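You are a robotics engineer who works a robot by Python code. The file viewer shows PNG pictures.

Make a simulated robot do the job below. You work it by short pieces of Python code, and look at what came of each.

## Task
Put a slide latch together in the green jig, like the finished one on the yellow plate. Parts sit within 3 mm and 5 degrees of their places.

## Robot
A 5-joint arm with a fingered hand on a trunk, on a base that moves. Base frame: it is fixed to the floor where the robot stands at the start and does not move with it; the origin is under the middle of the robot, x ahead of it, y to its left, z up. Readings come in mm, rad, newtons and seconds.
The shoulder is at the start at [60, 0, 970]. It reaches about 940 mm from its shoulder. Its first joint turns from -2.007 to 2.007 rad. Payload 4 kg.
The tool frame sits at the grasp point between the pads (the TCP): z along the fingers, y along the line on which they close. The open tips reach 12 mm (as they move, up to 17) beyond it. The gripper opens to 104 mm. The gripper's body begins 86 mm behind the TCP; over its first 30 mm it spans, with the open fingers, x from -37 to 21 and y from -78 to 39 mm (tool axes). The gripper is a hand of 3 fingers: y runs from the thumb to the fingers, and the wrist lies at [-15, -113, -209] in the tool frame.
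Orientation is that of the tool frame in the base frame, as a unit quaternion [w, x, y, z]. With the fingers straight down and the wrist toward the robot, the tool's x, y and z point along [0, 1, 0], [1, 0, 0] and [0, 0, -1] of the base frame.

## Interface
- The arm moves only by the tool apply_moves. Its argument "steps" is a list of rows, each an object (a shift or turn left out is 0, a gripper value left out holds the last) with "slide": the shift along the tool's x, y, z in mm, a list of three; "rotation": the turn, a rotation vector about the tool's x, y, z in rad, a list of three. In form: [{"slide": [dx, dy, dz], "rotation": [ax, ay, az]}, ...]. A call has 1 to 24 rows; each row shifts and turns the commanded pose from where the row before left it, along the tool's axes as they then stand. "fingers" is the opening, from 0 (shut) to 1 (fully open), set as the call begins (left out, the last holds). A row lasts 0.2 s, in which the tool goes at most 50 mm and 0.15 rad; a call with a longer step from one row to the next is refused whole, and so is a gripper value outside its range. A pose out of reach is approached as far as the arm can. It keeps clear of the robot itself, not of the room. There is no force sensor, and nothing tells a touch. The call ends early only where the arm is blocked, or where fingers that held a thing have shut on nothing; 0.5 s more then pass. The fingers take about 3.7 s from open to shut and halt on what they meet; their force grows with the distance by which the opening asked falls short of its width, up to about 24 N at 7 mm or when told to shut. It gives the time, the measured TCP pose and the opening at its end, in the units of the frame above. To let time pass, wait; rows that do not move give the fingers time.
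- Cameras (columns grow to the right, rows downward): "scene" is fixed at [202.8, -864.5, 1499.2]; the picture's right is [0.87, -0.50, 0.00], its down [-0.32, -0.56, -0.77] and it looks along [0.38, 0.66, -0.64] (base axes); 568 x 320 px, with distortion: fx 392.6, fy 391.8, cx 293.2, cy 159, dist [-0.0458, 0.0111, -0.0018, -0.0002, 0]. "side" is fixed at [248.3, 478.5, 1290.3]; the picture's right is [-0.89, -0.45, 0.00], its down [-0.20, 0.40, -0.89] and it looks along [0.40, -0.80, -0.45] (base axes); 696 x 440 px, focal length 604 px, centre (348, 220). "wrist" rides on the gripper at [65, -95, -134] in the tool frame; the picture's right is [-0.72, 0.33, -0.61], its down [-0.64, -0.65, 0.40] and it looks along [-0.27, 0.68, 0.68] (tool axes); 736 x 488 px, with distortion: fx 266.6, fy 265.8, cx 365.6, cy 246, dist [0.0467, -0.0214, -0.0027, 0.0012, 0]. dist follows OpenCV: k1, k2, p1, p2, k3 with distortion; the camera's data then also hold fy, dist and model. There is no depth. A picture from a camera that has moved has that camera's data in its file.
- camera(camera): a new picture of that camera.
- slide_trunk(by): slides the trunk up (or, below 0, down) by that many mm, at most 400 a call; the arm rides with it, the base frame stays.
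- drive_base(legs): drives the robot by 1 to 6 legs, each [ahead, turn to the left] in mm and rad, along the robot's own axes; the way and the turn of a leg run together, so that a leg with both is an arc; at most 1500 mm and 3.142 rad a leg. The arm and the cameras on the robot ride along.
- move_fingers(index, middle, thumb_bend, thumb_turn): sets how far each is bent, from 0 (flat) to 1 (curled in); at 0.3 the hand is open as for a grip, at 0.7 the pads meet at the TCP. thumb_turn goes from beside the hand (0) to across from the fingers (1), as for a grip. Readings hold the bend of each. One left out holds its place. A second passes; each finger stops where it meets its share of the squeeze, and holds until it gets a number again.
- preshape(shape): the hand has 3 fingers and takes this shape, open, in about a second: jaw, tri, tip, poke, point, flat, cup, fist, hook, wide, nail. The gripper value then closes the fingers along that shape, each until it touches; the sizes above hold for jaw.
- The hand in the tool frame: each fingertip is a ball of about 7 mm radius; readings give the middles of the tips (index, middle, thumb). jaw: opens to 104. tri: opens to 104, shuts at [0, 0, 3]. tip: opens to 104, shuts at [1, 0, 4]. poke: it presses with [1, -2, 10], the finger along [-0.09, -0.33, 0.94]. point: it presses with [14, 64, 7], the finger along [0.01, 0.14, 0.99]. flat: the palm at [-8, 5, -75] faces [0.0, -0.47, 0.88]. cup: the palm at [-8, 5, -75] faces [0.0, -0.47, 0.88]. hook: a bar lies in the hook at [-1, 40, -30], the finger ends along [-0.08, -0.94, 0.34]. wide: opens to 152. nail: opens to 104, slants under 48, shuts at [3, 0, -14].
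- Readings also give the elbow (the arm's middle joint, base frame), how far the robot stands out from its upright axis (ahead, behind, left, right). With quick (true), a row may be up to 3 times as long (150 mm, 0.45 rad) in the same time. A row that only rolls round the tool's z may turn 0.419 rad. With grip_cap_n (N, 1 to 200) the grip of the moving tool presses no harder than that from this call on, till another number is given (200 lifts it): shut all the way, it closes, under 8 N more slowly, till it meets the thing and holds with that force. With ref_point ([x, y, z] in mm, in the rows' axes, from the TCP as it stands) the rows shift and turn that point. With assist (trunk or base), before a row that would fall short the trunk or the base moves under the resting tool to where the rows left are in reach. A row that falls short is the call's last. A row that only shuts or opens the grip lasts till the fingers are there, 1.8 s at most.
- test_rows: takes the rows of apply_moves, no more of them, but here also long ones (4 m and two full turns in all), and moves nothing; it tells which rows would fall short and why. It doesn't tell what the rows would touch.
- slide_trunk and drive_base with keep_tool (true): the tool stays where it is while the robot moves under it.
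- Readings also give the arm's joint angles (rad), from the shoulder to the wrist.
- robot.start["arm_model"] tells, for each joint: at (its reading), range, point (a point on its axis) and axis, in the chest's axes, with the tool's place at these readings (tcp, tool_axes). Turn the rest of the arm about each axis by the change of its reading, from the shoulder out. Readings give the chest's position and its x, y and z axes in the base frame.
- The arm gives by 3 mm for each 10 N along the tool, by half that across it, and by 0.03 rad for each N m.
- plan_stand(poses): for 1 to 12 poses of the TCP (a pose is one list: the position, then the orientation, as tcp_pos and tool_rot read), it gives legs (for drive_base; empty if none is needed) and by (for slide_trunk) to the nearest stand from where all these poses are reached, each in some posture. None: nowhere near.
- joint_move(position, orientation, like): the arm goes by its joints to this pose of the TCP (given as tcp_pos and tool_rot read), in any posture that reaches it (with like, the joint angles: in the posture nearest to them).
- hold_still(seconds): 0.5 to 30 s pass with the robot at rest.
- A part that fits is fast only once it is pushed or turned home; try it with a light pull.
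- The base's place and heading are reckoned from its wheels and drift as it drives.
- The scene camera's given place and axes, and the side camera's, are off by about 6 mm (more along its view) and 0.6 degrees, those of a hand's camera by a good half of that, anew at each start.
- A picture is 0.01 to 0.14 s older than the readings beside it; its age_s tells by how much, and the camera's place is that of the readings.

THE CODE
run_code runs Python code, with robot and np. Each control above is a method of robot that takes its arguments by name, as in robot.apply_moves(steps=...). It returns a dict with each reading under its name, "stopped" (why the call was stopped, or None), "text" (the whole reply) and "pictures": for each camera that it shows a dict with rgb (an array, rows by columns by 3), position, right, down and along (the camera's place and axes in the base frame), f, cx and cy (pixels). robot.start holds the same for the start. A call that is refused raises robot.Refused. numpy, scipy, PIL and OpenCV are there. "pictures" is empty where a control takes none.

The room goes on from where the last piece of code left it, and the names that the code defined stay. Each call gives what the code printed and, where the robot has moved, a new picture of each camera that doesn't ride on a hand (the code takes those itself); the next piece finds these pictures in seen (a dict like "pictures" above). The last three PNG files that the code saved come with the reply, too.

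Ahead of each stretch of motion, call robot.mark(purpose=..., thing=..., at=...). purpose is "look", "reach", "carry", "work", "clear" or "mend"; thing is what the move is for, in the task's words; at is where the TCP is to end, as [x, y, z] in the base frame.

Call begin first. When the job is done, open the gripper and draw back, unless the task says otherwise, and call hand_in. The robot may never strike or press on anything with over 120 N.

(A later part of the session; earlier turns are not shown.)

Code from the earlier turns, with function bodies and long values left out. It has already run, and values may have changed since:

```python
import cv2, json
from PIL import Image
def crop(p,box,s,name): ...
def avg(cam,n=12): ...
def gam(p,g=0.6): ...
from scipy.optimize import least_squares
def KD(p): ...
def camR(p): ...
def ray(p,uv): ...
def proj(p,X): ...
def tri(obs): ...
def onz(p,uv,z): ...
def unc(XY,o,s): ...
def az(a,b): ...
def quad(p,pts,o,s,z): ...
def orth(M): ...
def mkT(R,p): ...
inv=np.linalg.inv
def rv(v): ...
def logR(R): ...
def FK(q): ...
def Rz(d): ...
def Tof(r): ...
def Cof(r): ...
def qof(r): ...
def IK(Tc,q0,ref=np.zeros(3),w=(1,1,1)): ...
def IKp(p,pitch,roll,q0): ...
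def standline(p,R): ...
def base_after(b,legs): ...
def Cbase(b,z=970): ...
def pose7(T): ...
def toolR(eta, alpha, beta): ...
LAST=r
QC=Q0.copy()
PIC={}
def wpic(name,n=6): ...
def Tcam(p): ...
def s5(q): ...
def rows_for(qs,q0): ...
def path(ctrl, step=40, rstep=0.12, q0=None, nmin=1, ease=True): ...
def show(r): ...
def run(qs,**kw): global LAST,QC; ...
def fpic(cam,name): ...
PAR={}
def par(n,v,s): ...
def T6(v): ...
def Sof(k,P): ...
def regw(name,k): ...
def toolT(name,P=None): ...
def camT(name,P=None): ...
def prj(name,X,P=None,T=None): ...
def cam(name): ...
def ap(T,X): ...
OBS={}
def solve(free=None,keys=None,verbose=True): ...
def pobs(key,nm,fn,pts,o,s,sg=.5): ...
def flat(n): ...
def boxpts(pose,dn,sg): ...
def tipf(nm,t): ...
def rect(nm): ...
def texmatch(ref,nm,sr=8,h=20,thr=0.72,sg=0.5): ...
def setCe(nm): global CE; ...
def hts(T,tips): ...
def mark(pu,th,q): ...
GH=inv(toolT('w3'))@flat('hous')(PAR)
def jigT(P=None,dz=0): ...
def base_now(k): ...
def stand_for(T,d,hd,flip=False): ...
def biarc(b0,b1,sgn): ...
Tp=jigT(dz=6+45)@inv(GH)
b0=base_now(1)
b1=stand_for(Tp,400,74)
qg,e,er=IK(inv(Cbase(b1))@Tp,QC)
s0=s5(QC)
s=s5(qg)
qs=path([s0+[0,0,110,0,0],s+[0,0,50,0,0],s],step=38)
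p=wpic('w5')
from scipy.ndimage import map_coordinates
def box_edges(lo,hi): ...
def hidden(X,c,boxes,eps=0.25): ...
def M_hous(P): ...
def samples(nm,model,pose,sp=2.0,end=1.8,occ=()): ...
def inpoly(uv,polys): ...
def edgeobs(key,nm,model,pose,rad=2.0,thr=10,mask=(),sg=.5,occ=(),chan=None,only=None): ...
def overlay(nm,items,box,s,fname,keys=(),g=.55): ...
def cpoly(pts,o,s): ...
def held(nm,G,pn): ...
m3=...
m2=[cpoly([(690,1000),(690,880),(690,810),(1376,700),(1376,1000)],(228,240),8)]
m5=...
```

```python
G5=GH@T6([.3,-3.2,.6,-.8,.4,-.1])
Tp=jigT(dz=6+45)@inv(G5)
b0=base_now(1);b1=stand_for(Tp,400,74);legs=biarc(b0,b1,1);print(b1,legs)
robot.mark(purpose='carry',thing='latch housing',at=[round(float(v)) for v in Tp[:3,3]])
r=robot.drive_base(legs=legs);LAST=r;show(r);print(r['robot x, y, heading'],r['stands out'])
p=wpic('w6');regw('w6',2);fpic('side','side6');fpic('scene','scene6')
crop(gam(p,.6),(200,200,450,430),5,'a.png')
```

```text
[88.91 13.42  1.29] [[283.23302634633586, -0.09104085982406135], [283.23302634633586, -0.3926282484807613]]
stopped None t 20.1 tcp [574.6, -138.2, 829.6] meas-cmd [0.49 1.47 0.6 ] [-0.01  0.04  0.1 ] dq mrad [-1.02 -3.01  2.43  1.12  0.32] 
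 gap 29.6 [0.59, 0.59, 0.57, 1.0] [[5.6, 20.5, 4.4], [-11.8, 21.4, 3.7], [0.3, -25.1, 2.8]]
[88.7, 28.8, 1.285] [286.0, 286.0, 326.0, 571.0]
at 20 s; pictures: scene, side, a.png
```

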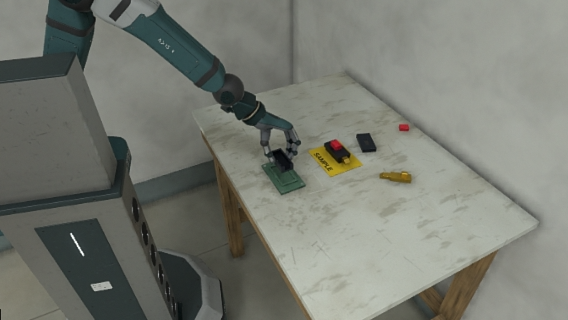

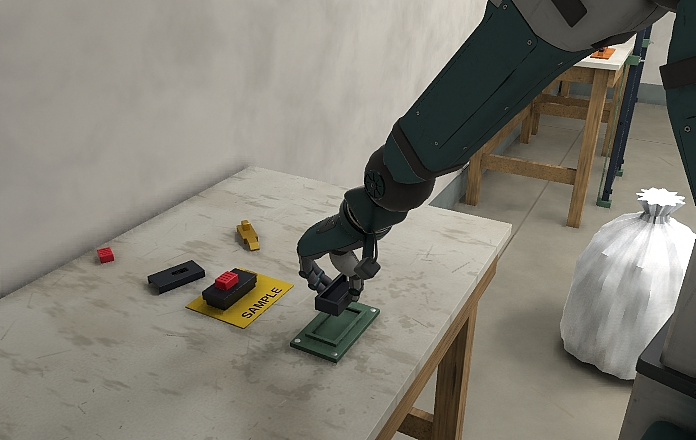

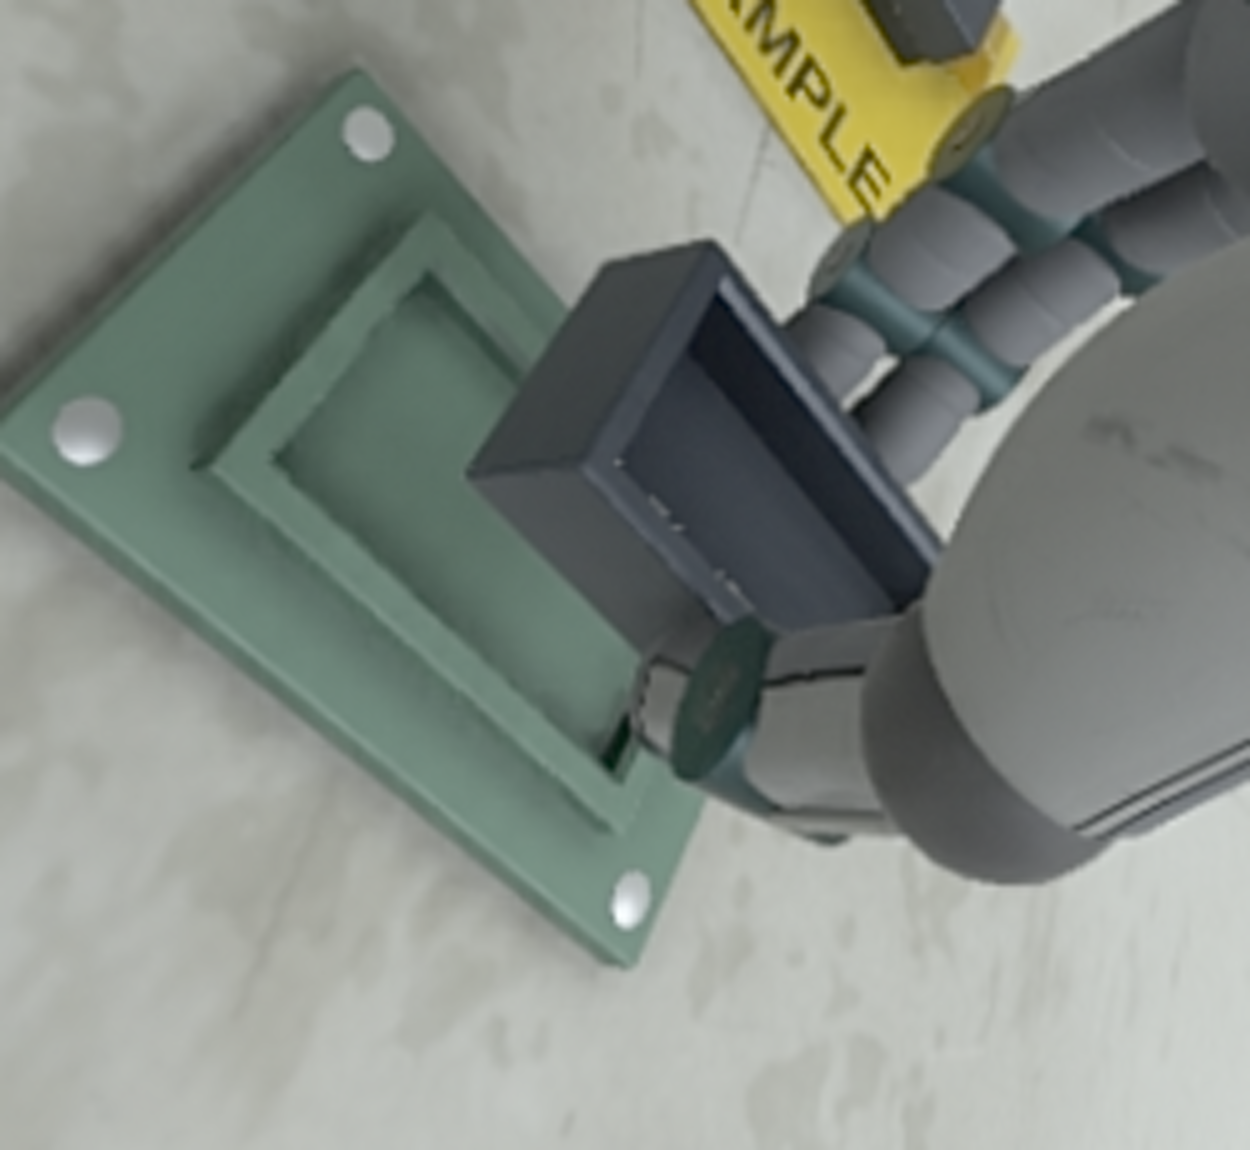

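```python
import time;t0=time.time()
SCR=np.array([(-1,1,1),(-1,-1,1),(1,-1,1),(1,1,1)])
pobs('j_w6','w6',boxpts(flat('jig'),'SD',SCR[:3]),[(368,133),(87,431),(631,898)],(200,200),5,.3)
ROB=False;solve(['S2','Nw6'],['j_w6']);ROB=True
texmatch('w1','w6');texmatch('side0','w6');texmatch('w2','w6')
par('RD',[90,49,10.5],3);par('PD',[78,37.5],3);par('JD',[128,72,6],3)
def pk(sg):
    sg=np.array(sg,float);return lambda P: ap(flat('jig')(P),np.c_[sg*P['PD']/2,np.full(len(sg),P['RD'][2])])
pobs('r_w6','w6',boxpts(flat('jig'),'RD',SCR[:3]),[(430,210),(213,467),(620,835)],(200,200),5,.6)
pobs('p_w6','w6',pk(SCR[:3,:2]),[(429,270),(271,459),(619,785)],(200,200),5,.5)
pobs('r_w1','w1',boxpts(flat('jig'),'RD',SCR),[(556,201),(216,329),(386,912),(720,712)],(140,305),7,.5)
pobs('p_w1','w1',pk(SCR[:,:2]),[(526,250),(263,352),(412,860),(672,704)],(140,305),7,.5)
pobs('jp_w6','w6',boxpts(flat('jig'),'JD',[(-1,1,1),(1,-1,1),(1,-1,0)]),[(362,65),(634,968),(600,962)],(200,200),5,.6)
pobs('jp_s','side0',boxpts(flat('jig'),'JD',[(-1,1,1),(-1,1,0),(-1,-1,1),(-1,-1,0),(1,-1,1),(1,1,1)]),[(108,628),(112,678),(622,815),(622,866),(1103,268),(628,118)],(280,285),11,.6)
def M_jig(P):
    L,Wd,H=P['JD'];l,w_,h=P['RD'];a,b=P['PD']
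    b1=((-L/2,-Wd/2,0),(L/2,Wd/2,H))
    bx=[b1,((-l/2,-w_/2,0),(-a/2,w_/2,h)),((a/2,-w_/2,0),(l/2,w_/2,h)),((-l/2,-w_/2,0),(l/2,-b/2,h)),((-l/2,b/2,0),(l/2,w_/2,h))]
    return np.array(box_edges(*b1)+box_edges((-l/2,-w_/2,H),(l/2,w_/2,h))+box_edges((-a/2,-b/2,H),(a/2,b/2,h))),bx
solve(['S2','Nw6','RD','PD','JD'],verbose=False)
par('g6',PAR['g5'],[1,1,1,1,1,1])
for it in range(2):
    edgeobs('e_h6','w6',M_hous,held('w6',GH,'g6'),mask=m5,thr=12,rad=2);edgeobs('e_hs6','side6',M_hous,held('w6',GH,'g6'),thr=25,rad=1.5,mask=[[(310,260),(370,260),(370,300),(350,296),(335,285),(322,292)]])
    solve(['g6'],['e_h6','e_hs6'],verbose=False)
solve(verbose=['E','zt','jig','S2','Nw6','RD','PD','JD','g6','HD','SD'])
overlay('w6',[(M_hous,held('w6',GH,'g6')),(M_jig,flat('jig'))],(190,205,400,400),6,'a.png',['e_h6'])
overlay('side6',[(M_hous,held('w6',GH,'g6')),(M_jig,flat('jig'))],(285,260,385,365),10,'b.png',['e_hs6'])
def rel(Ta,Tb):
    D=inv(Ta)@Tb;return np.r_[D[:3,3],np.degrees(logR(D[:3,:3]))]
print(rel(jigT(),held('w6',GH,'g6')(PAR)),time.time()-t0)
```

```text
S2 [ -0.5  -10.1   -0.16] +- [0.54 0.54 0.18]
Nw6 [-0.02 -0.   -0.03  0.02 -0.05 -0.  ] +- [0.49 0.5  0.35 0.12 0.11 0.12]
{'j_w6': 0.15}
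w1 w6 11 of 11 [-0.55 -0.38] [0.42 0.49]
side0 w6 47 of 47 [-1.08  0.42] [0.59 1.04]
w2 w6 few 1
E [-0.51 -1.51  4.41 -0.05  0.05 -0.28] +- [0.35 0.37 0.57 0.08 0.06 0.07]
zt [761.05] +- [0.54]
HD [75.16 35.36 19.15] +- [0.21 0.1  0.11]
jig [ 575.91 -151.78  -91.95] +- [0.52 0.4  0.1 ]
SD [114.37  58.02   7.87] +- [0.27 0.2  0.25]
Nw6 [-0.17 -0.01 -0.49  0.   -0.05  0.  ] +- [0.48 0.5  0.29 0.07 0.07 0.12]
S2 [ -0.52 -10.    -0.06] +- [0.62 0.7  0.14]
RD [88.9  48.93 13.22] +- [0.42 0.36 0.34]
PD [78.38 37.78] +- [0.44 0.38]
JD [129.17  73.15   7.52] +- [0.56 0.47 0.39]
g6 [ 0.26 -2.85  0.44  0.04  0.39  1.01] +- [0.43 0.44 0.49 0.28 0.4  0.31]
{'j_w1': 0.06, 'j_s': 0.14, 'j_c': 0.14, 'y_w1': 0.11, 'y_w2': 0.1, 'y_s': 0.32, 'y_c': 0.28, 't_w2': 0.53, 't_w1': 0.33, 't_s2': 0.57, 'x_w1_w2': 0.11, 'x_w1_side0': 0.08, 'x_w2_side0': 0.09, 'x_w1_scene0': 0.07, 'x_w1_w3': 0.1, 'x_w2_w3': 0.08, 'x_w1_w5': 0.07, 'x_side0_w5': 0.13, 'e_h2': 0.09, 'e_h3': 0.07, 'e_h1': 0.25, 'e_hs': 0.17, 'e_h5': 0.29, 'e_hs5': 0.24, 'j_w6': 0.25, 'x_w1_w6': 0.18, 'x_side0_w6': 0.12, 'r_w6': 0.28, 'p_w6': 0.73, 'r_w1': 0.28, 'p_w1': 0.6, 'jp_w6': 0.31, 'jp_s': 0.16, 'e_h6': 0.23, 'e_hs6': 0.19}
[ 0.98 -4.57 52.29  0.04  0.41  0.6 ] 2.30387806892395
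at 20 s; pictures: a.png, b.png
```

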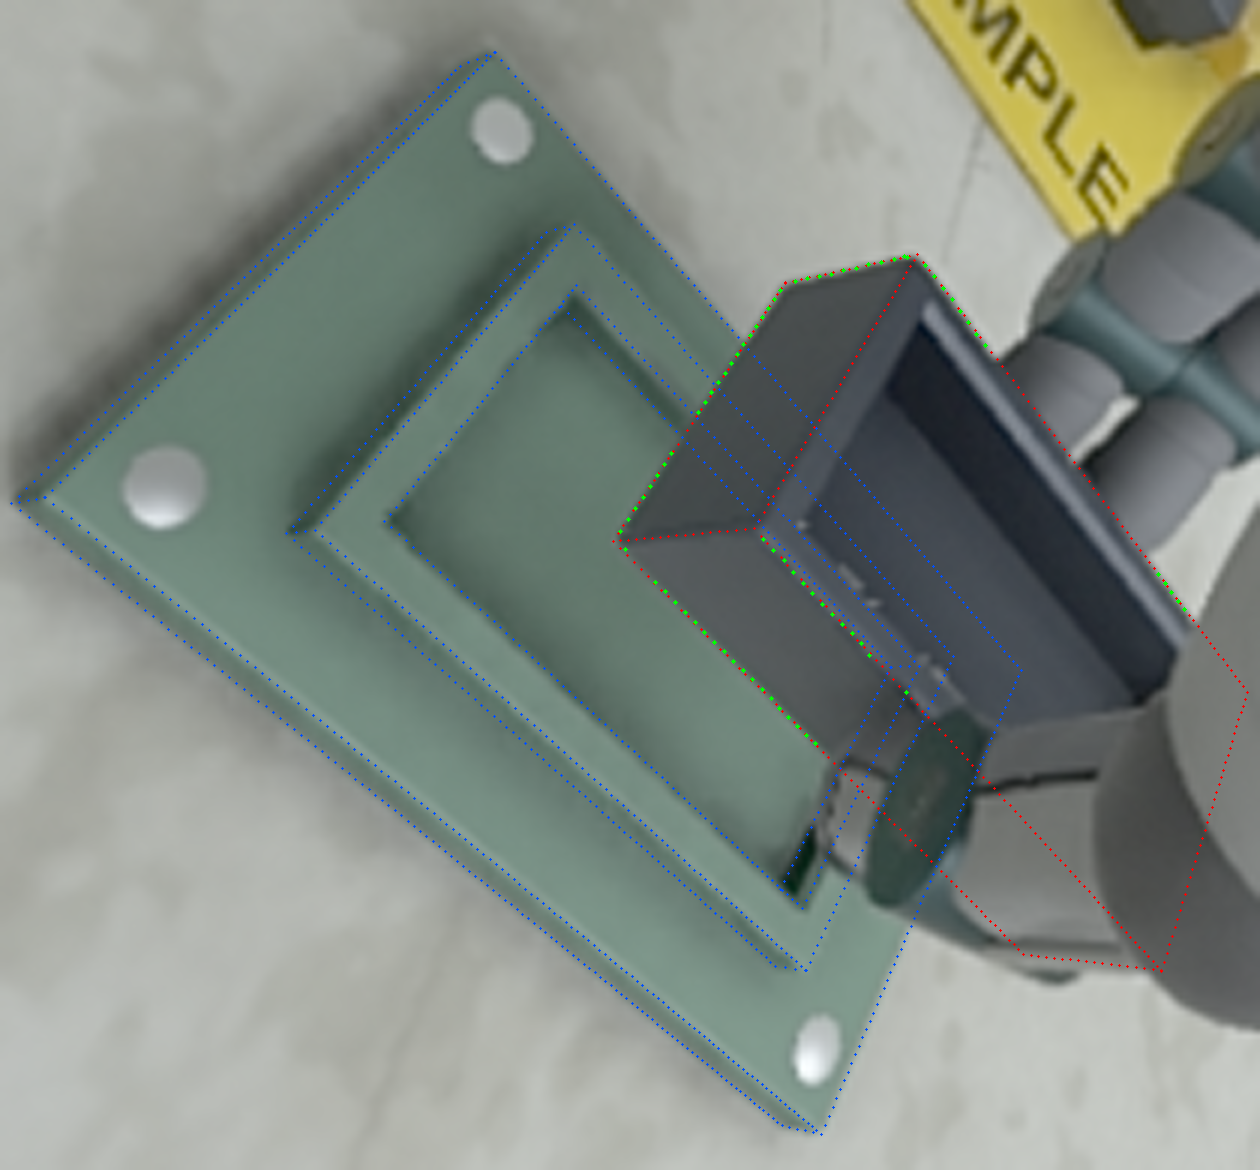

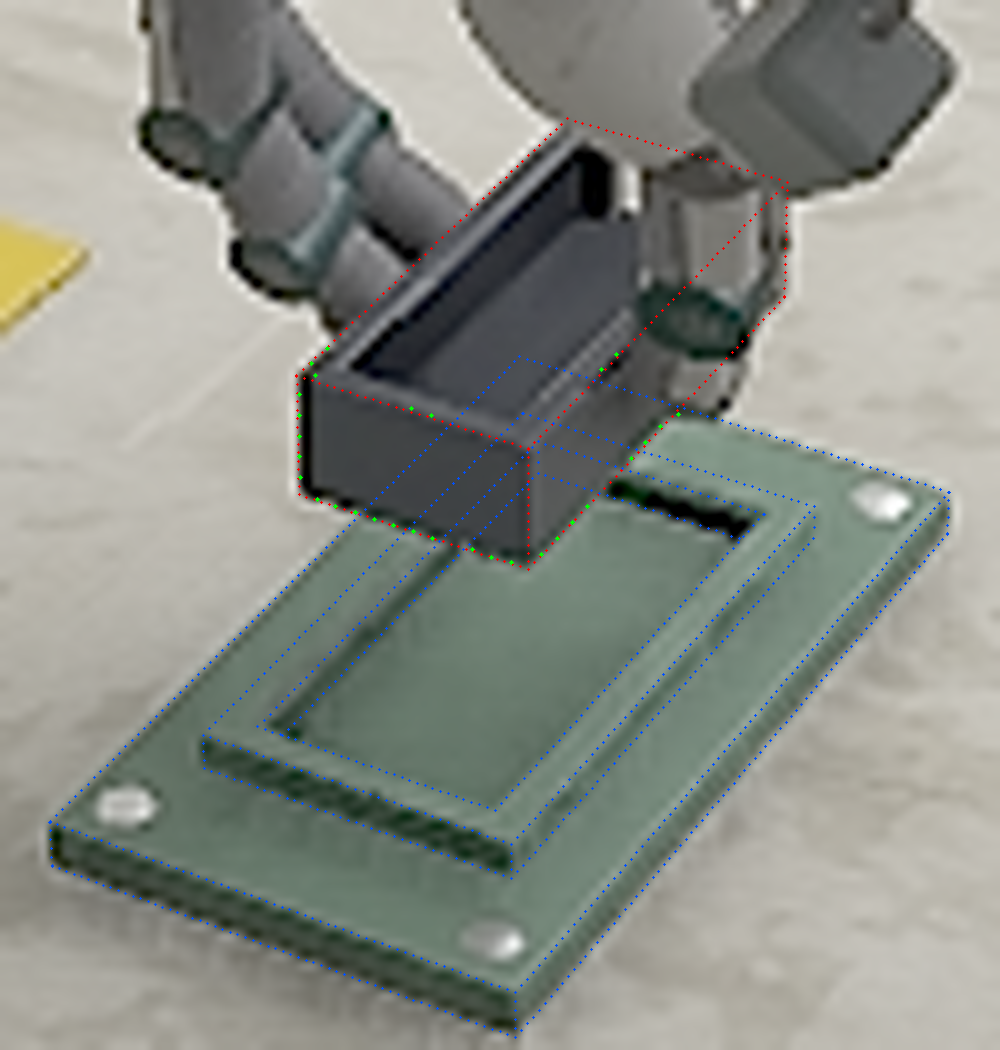

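```python
def place_q(nm,G,Tobj,w=(1,1,2),refo=(0,0,0)):
    setCe(nm);ref=ap(G,np.array(refo,float))[0]
    q,e,er=IK(inv(CE)@Tobj@inv(G),QC,ref,w);print('ik',round(e,3),er,q);return q
G6=GH@T6(PAR['g6']-[0,0,0,0,0,.2])
qg=place_q('w6',G6,jigT(dz=16.5))
mark('carry','latch housing',qg)
s=s5(qg);r=run(path([s+[0,0,15,0,0],s],step=12))
def look(n,k,refs=('w1','side0'),extra=()):
    nm='w%d'%n;wpic(nm);regw(nm,k);fpic('side','side%d'%n);fpic('scene','scene%d'%n)
    for rf in refs: texmatch(rf,nm)
    solve(['N'+nm]+list(extra),[key for key in OBS if OBS[key][0]==nm]);return nm
def screws(nm,which):
    im=PIC[nm]['rgb'];pts=[];T=flat('jig')(PAR)
    for i in which:
        X=ap(T,SCR[i]*PAR['SD']*[.5,.5,1]);c=prj(nm,X)[0];rr=int(np.abs(prj(nm,X+[[4,0,0],[0,4,0]])-c).max()*1.5+2)
        x0,y0=int(c[0])-rr,int(c[1])-rr;pa=cv2.resize(im[y0:y0+2*rr+2,x0:x0+2*rr+2],None,fx=6,fy=6,interpolation=cv2.INTER_CUBIC)
        gr=(pa[...,1]-(pa[...,0]+pa[...,2])/2);m=(gr<0.5*np.percentile(gr,75)).astype(np.uint8)
        n,lab,st,ce=cv2.connectedComponentsWithStats(m);l=lab[int((c[1]-y0+.5)*6),int((c[0]-x0+.5)*6)];assert l>0;pts.append(unc(ce[l],(x0,y0),6))
    OBS['j_'+nm]=(nm,boxpts(flat('jig'),'SD',SCR[list(which)]),np.array(pts),None,.3);print('screw resid',np.array(pts)-prj(nm,OBS['j_'+nm][1](PAR)))
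look(7,2,('w1','side0','w6'));screws('w7',[0,1])
par('g7',PAR['g6'],[.7,.7,.7,.7,.7,.7])
for it in range(2):
    edgeobs('e_h7','w7',M_hous,held('w7',GH,'g7'),mask=m5,thr=12,rad=2);edgeobs('e_hs7','side7',M_hous,held('w7',GH,'g7'),thr=20,rad=1.5,mask=[[(300,260),(370,260),(370,325),(340,325),(330,310),(315,313)]])
    solve(['g7','Nw7'],verbose=False)
solve(verbose=['Nw7','g7'])
overlay('w7',[(M_hous,held('w7',GH,'g7')),(M_jig,flat('jig'))],(220,190,410,390),6,'a.png',['e_h7'])
overlay('side7',[(M_hous,held('w7',GH,'g7')),(M_jig,flat('jig'))],(285,270,385,365),10,'b.png',['e_hs7'])
print(rel(jigT(),held('w7',GH,'g7')(PAR)))
```

```text
ik 0.0 [-0.11 -0.79  0.14] [ 1.72  0.4   2.12 -0.06 -0.49]
stopped None t 21.4 tcp [578.9, -138.7, 793.5] meas-cmd [0.45 0.83 0.25] [ 0.33  0.2  -0.15] dq mrad [ 0.03 -1.42  2.17  4.74  4.28] 
 gap 29.6 [0.59, 0.59, 0.57, 1.0] [[5.6, 20.5, 4.4], [-11.8, 21.4, 3.7], [0.3, -25.1, 2.8]]
w1 w7 7 of 7 [-2.07  0.61] [1.87 0.51]
side0 w7 33 of 33 [-2.97  3.58] [2.  2.6]
w6 w7 32 of 36 [-2.12  2.37] [1.7  2.61]
Nw7 [-0.7  -0.28 -1.37 -0.07 -0.08 -0.02] +- [0.08 0.06 0.13 0.04 0.03 0.02]
{'x_w1_w7': 0.15, 'x_side0_w7': 0.12, 'x_w6_w7': 0.12}
screw resid [[ 0.14 -0.18]
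 [ 0.07 -0.17]]
Nw7 [-0.47 -0.16 -1.03 -0.08 -0.07 -0.  ] +- [0.35 0.36 0.26 0.06 0.06 0.08]
g7 [ 0.21 -3.09  0.58 -0.12  0.1   0.87] +- [0.38 0.39 0.42 0.3  0.39 0.39]
{'j_w1': 0.06, 'j_s': 0.15, 'j_c': 0.14, 'y_w1': 0.11, 'y_w2': 0.11, 'y_s': 0.32, 'y_c': 0.28, 't_w2': 0.53, 't_w1': 0.34, 't_s2': 0.51, 'x_w1_w2': 0.11, 'x_w1_side0': 0.08, 'x_w2_side0': 0.09, 'x_w1_scene0': 0.07, 'x_w1_w3': 0.1, 'x_w2_w3': 0.08, 'x_w1_w5': 0.08, 'x_side0_w5': 0.13, 'e_h2': 0.09, 'e_h3': 0.08, 'e_h1': 0.25, 'e_hs': 0.17, 'e_h5': 0.29, 'e_hs5': 0.24, 'j_w6': 0.23, 'x_w1_w6': 0.2, 'x_side0_w6': 0.11, 'r_w6': 0.27, 'p_w6': 0.74, 'r_w1': 0.27, 'p_w1': 0.61, 'jp_w6': 0.29, 'jp_s': 0.15, 'e_h6': 0.24, 'e_hs6': 0.2, 'x_w1_w7': 0.13, 'x_side0_w7': 0.11, 'x_w6_w7': 0.13, 'j_w7': 0.03, 'e_h7': 0.3, 'e_hs7': 0.25}
[ 0.51 -0.75 17.13  0.06  0.65 -0.05]
at 21 s; pictures: scene, side, a.png, b.png
```

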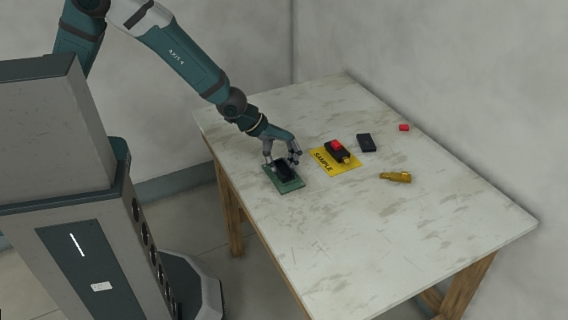

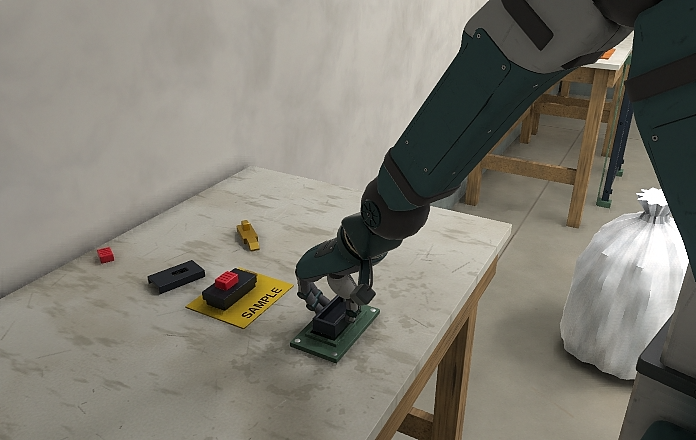

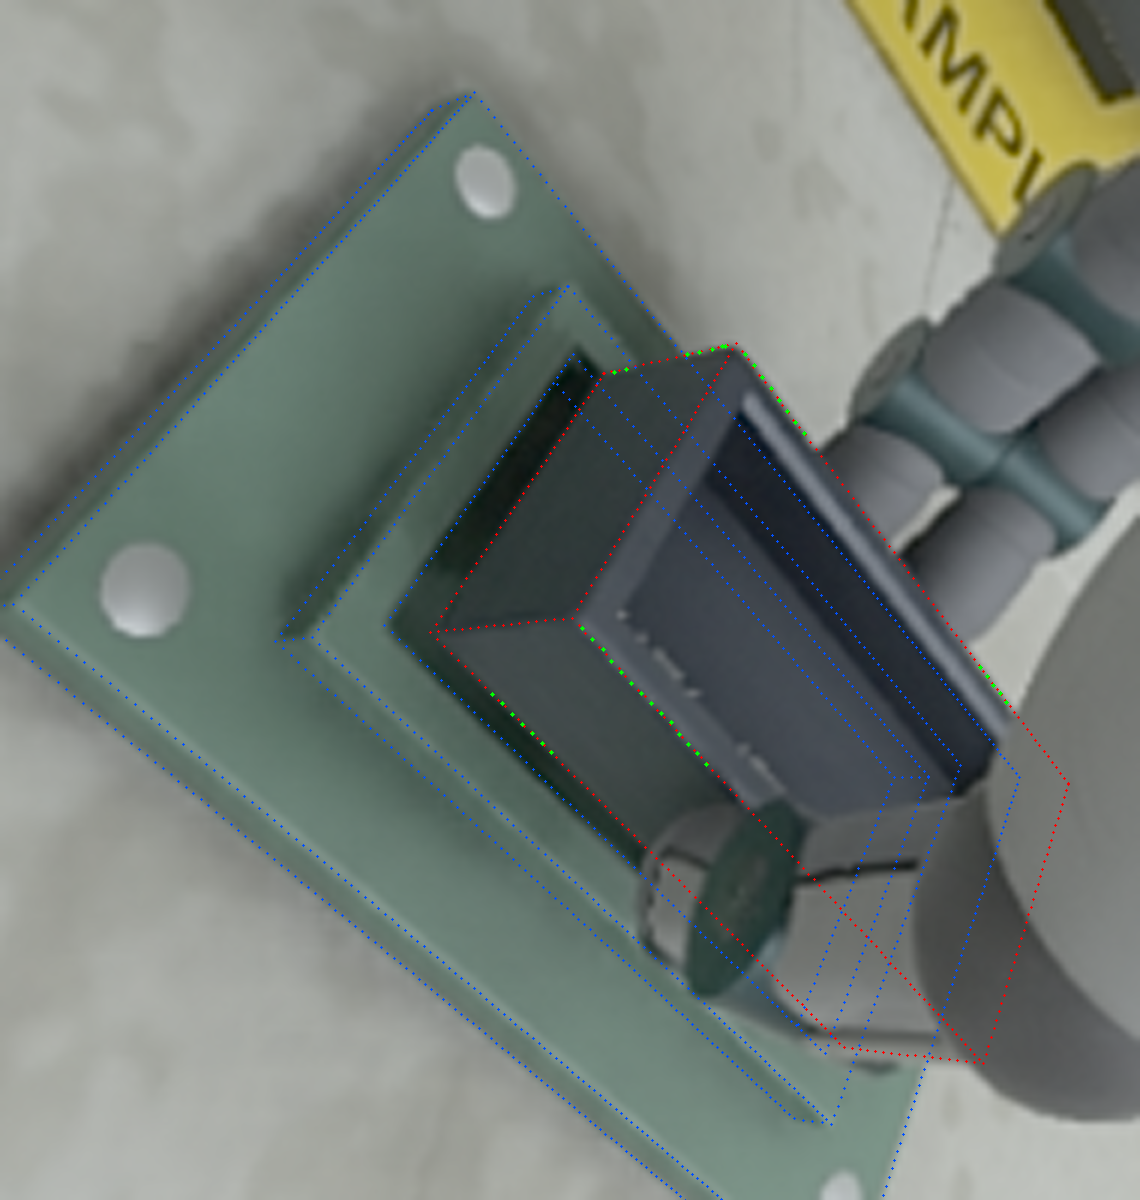

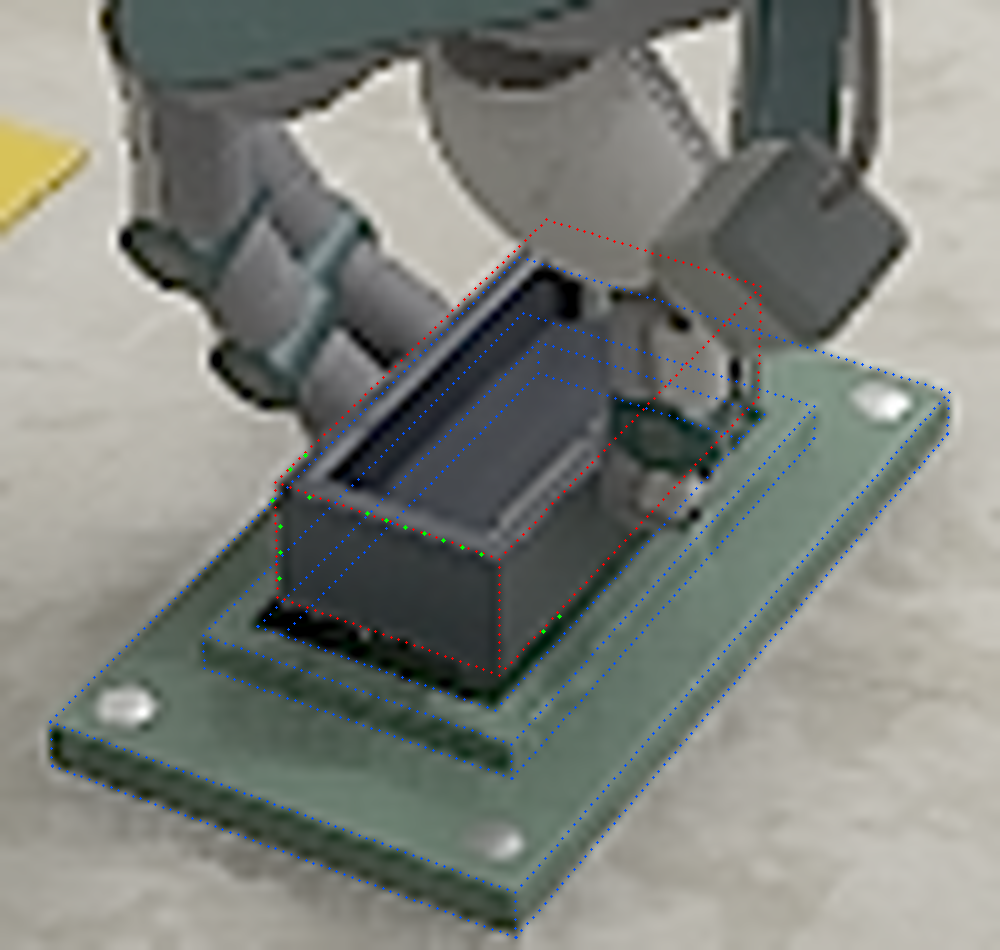

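```python
def shift_q(d,q=None):
    q=QC if q is None else q
    s=s5(q);s[:3]+=CE[:3,:3].T@np.array(d,float);return IKp(s[:3],s[3],s[4],q)[0]
setCe('w7');d=jigT()[:3,:3]@np.array([-.45,.7,8.8-17.1]);qg=shift_q(d)
mark('carry','latch housing',qg)
r=run(path([s5(qg)],step=3.5))
look(8,2,('side0','w6','w7'));screws('w8',[0,1])
par('g8',PAR['g7'],[.7,.7,.7,.7,.7,.7])
for it in range(2):
    edgeobs('e_h8','w8',M_hous,held('w8',GH,'g8'),mask=m5,thr=7,rad=2);edgeobs('e_hs8','side8',M_hous,held('w8',GH,'g8'),thr=15,rad=1.5,mask=[[(300,260),(370,260),(370,330),(340,330),(330,315),(315,318)]])
    solve(['g8','Nw8'],verbose=False)
overlay('w8',[(M_hous,held('w8',GH,'g8'))],(240,200,410,370),6,'a.png',['e_h8'])
overlay('side8',[(M_hous,held('w8',GH,'g8'))],(285,280,385,365),10,'b.png',['e_hs8'])
print(PAR['g8'],rel(jigT(),held('w8',GH,'g8')(PAR)))
```

```text
stopped None t 22.5 tcp [579.0, -137.2, 787.5] meas-cmd [0.05 1.93 2.25] [ 0.25 -0.02 -0.18] dq mrad [-2.71 -7.86  0.96  8.38  6.28] 
 gap 30.4 [0.6, 0.59, 0.57, 1.0] [[6.5, 20.0, 4.1], [-11.8, 21.4, 3.7], [0.3, -25.1, 2.8]]
side0 w8 31 of 31 [-0.65  0.84] [0.37 0.85]
w6 w8 34 of 34 [-0.52  0.41] [0.44 0.64]
w7 w8 34 of 34 [-0.54  0.46] [0.43 0.56]
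Nw8 [-0.08  0.01 -0.15 -0.04 -0.04 -0.02] +- [0.07 0.06 0.11 0.03 0.02 0.02]
{'x_side0_w8': 0.11, 'x_w6_w8': 0.09, 'x_w7_w8': 0.07}
screw resid [[ 0.13 -0.1 ]
 [-0.07 -0.05]]
[-1.88 -5.35  2.28 -1.6   1.86  1.39] [-2.78 -1.69 12.93 -1.21  2.41  0.53]
at 23 s; pictures: scene, side, a.png, b.png
```

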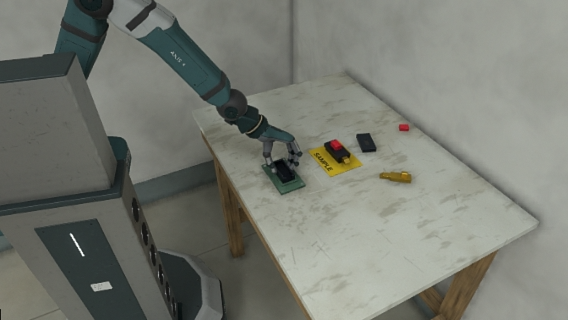

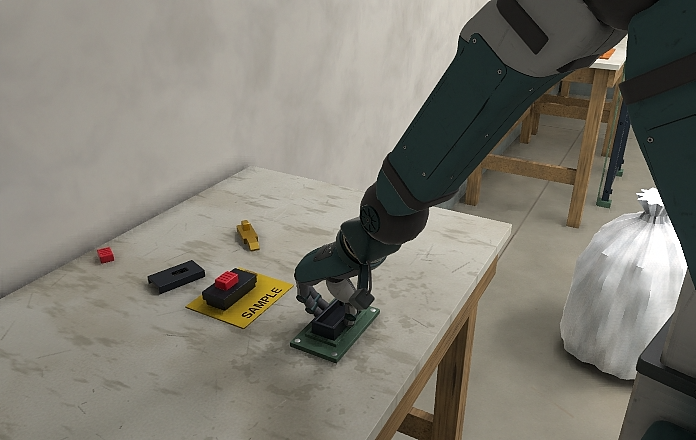

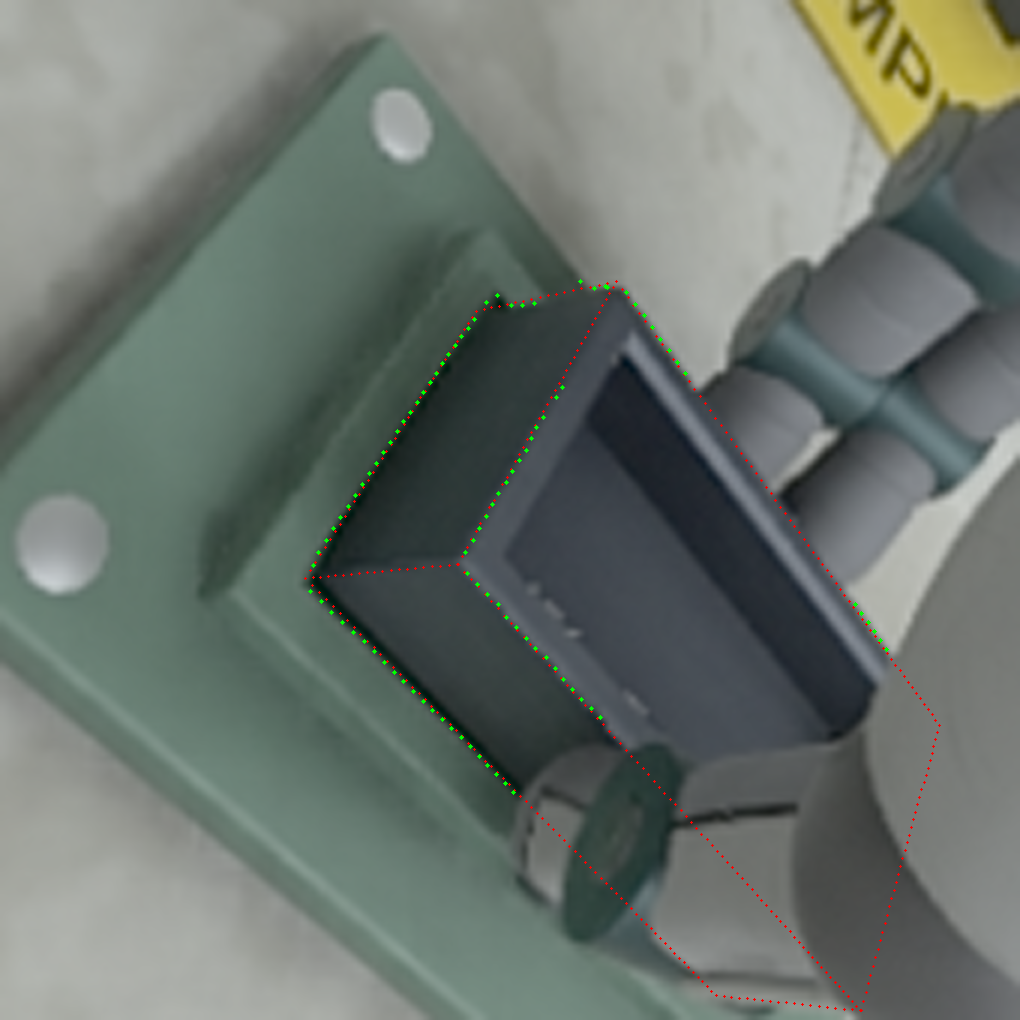

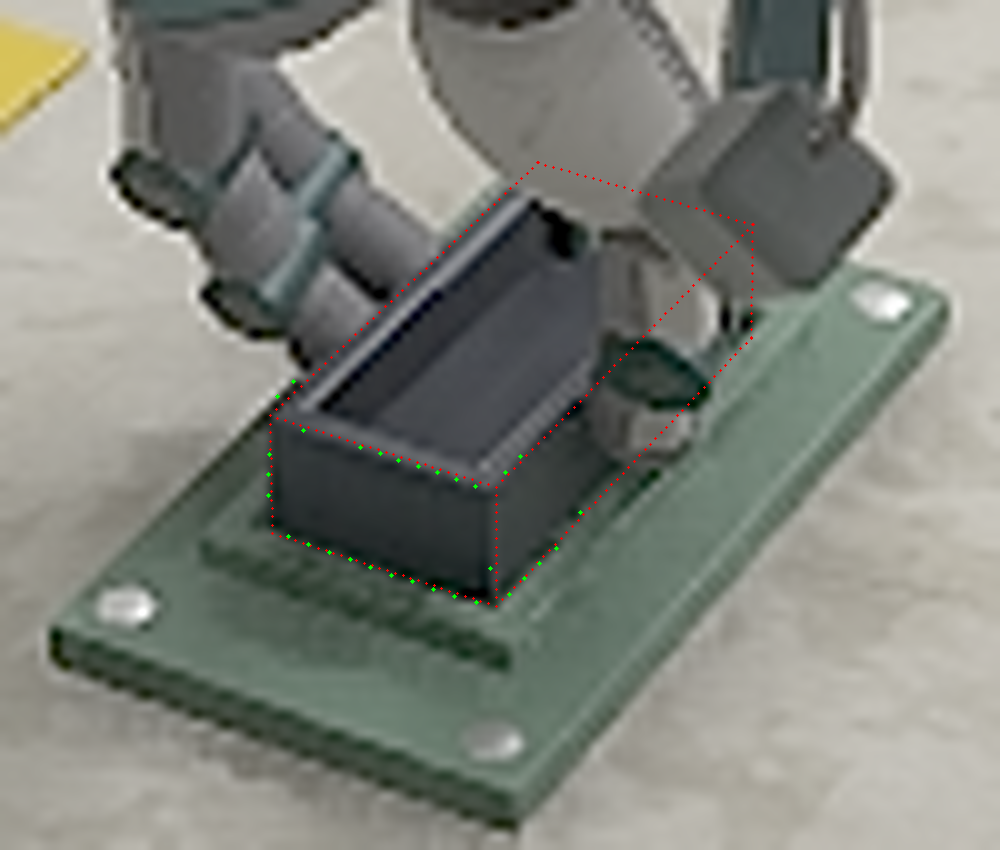

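```python
for k in ('e_h8','e_hs8'): OBS.pop(k)
solve(['Nw8'],verbose=False)
print(rel(jigT(),held('w8',GH,'g7')(PAR)))
overlay('w8',[(M_hous,held('w8',GH,'g7')),(M_jig,flat('jig'))],(270,230,400,350),9,'a.png',g=.4)
def side_by(names,box,s,fn,g=.45):
    x0,y0,x1,y1=box
    Image.fromarray(np.clip(np.hstack([cv2.resize(np.ascontiguousarray(gam(PIC[n],g)[y0:y1,x0:x1]),None,fx=s,fy=s,interpolation=cv2.INTER_CUBIC) for n in names]),0,255).astype(np.uint8)).save(fn)
side_by(['w7','w8'],(280,230,400,360),6,'b.png')
overlay('side8',[(M_hous,held('w8',GH,'g7')),(M_jig,flat('jig'))],(295,290,375,355),14,'c.png',g=.4)
```

```text
[-0.65  0.53 11.28  0.24  0.66  0.01]
at 23 s; pictures: a.png, b.png, c.png
```

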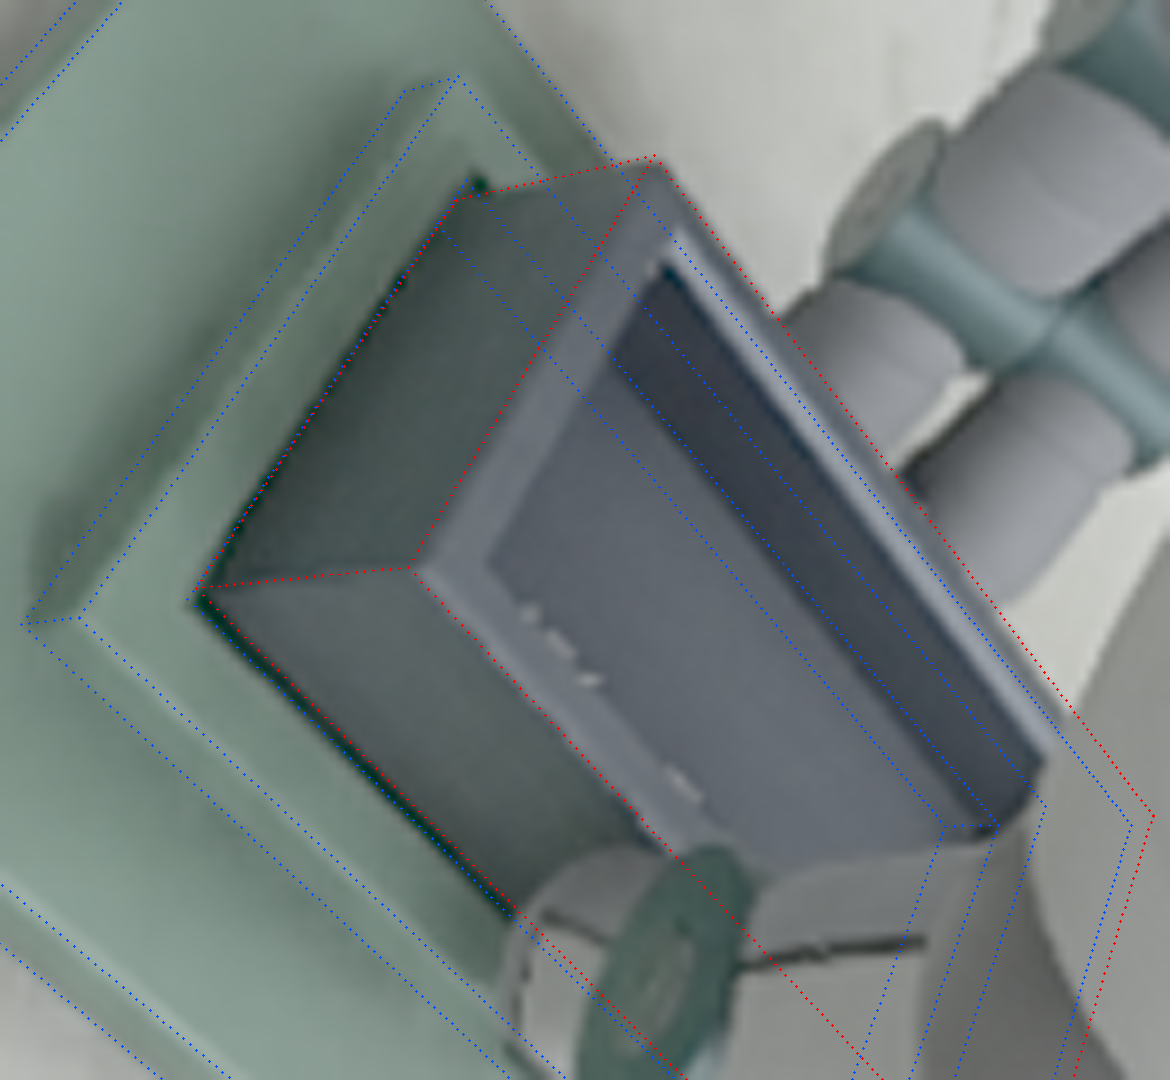

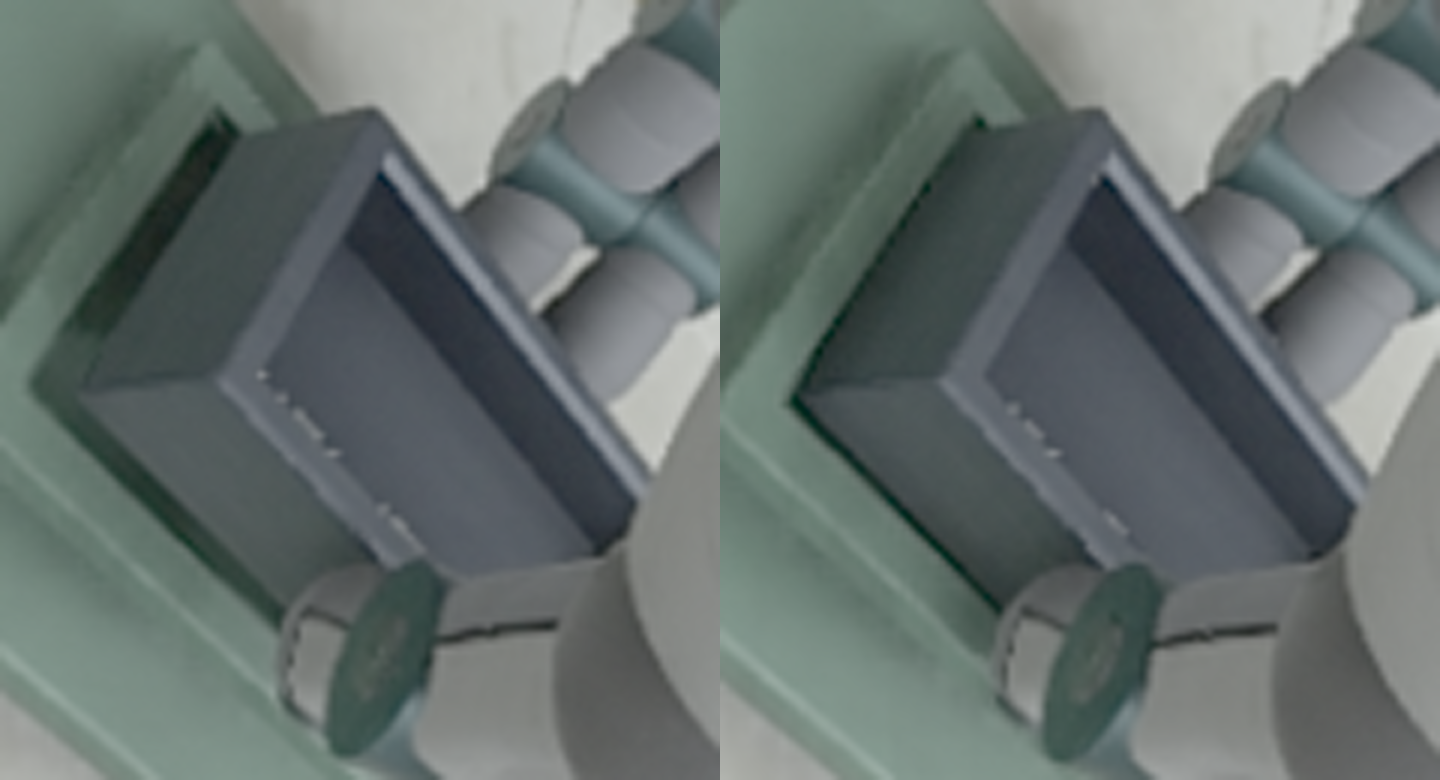

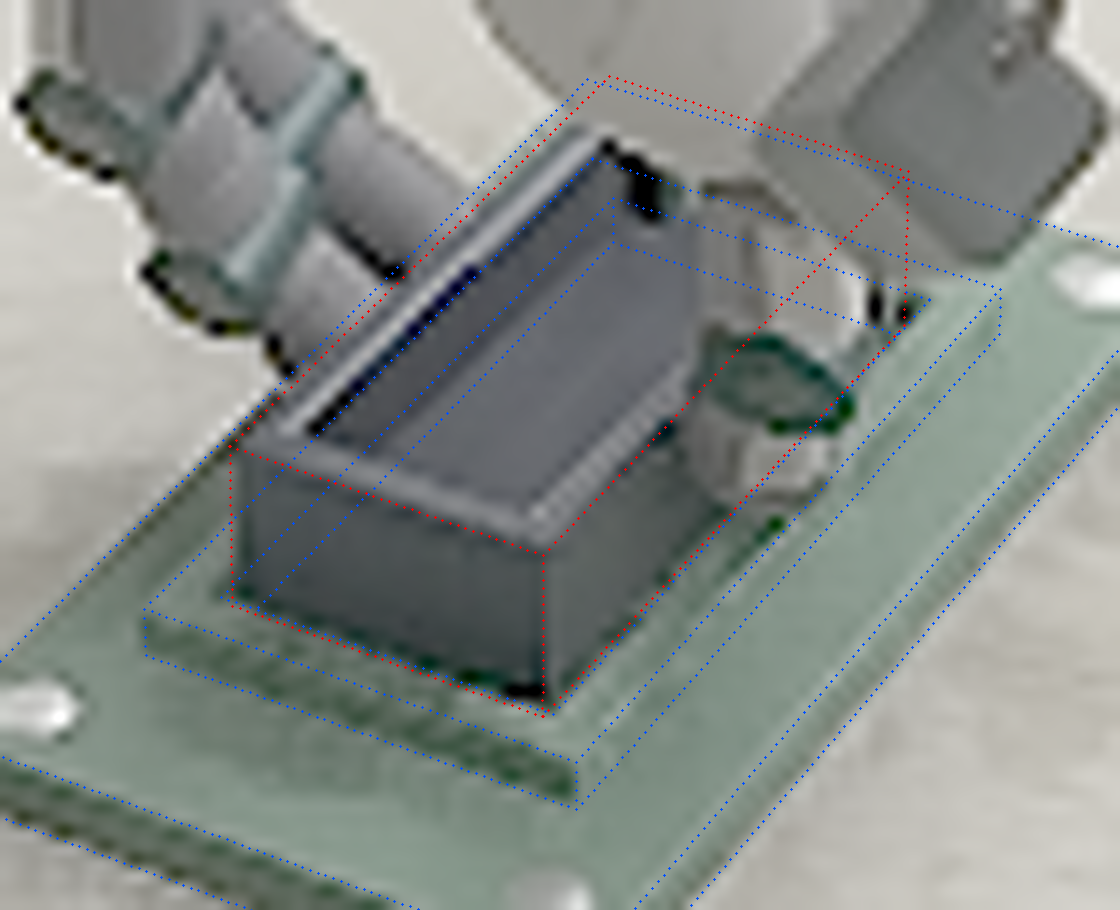

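```python
setCe('w8');qg=shift_q(jigT()[:3,:3]@np.array([.6,-.4,-2.6]))
mark('carry','latch housing',qg)
r=run([qg])
look(9,2,('w7','w8'));screws('w9',[0,1]);solve(['Nw9'],verbose=False)
print(rel(jigT(),held('w9',GH,'g7')(PAR)))
side_by(['w8','w9'],(280,230,400,360),6,'b.png')
```

```text
stopped None t 23.0 tcp [581.4, -137.6, 788.0] meas-cmd [2.06 1.8  4.09] [ 0.15 -0.23 -0.14] dq mrad [ -4.08 -10.75   1.01   8.22  10.28] 
 gap 30.6 [0.61, 0.6, 0.56, 1.0] [[5.0, 20.0, 3.9], [-11.8, 21.4, 3.7], [0.1, -25.8, 3.3]]
w7 w9 33 of 33 [ 1.98 -0.41] [0.67 0.47]
w8 w9 38 of 38 [ 1.99 -0.44] [0.64 0.52]
Nw9 [-0.04 -1.25  0.27  0.04  0.02 -0.01] +- [0.07 0.06 0.12 0.03 0.03 0.02]
{'x_w7_w9': 0.18, 'x_w8_w9': 0.07}
screw resid [[ 0.15 -0.07]
 [ 0.08 -0.13]]
[-0.8   1.18 10.77  0.49  0.64 -0.02]
at 23 s; pictures: scene, side, b.png
```

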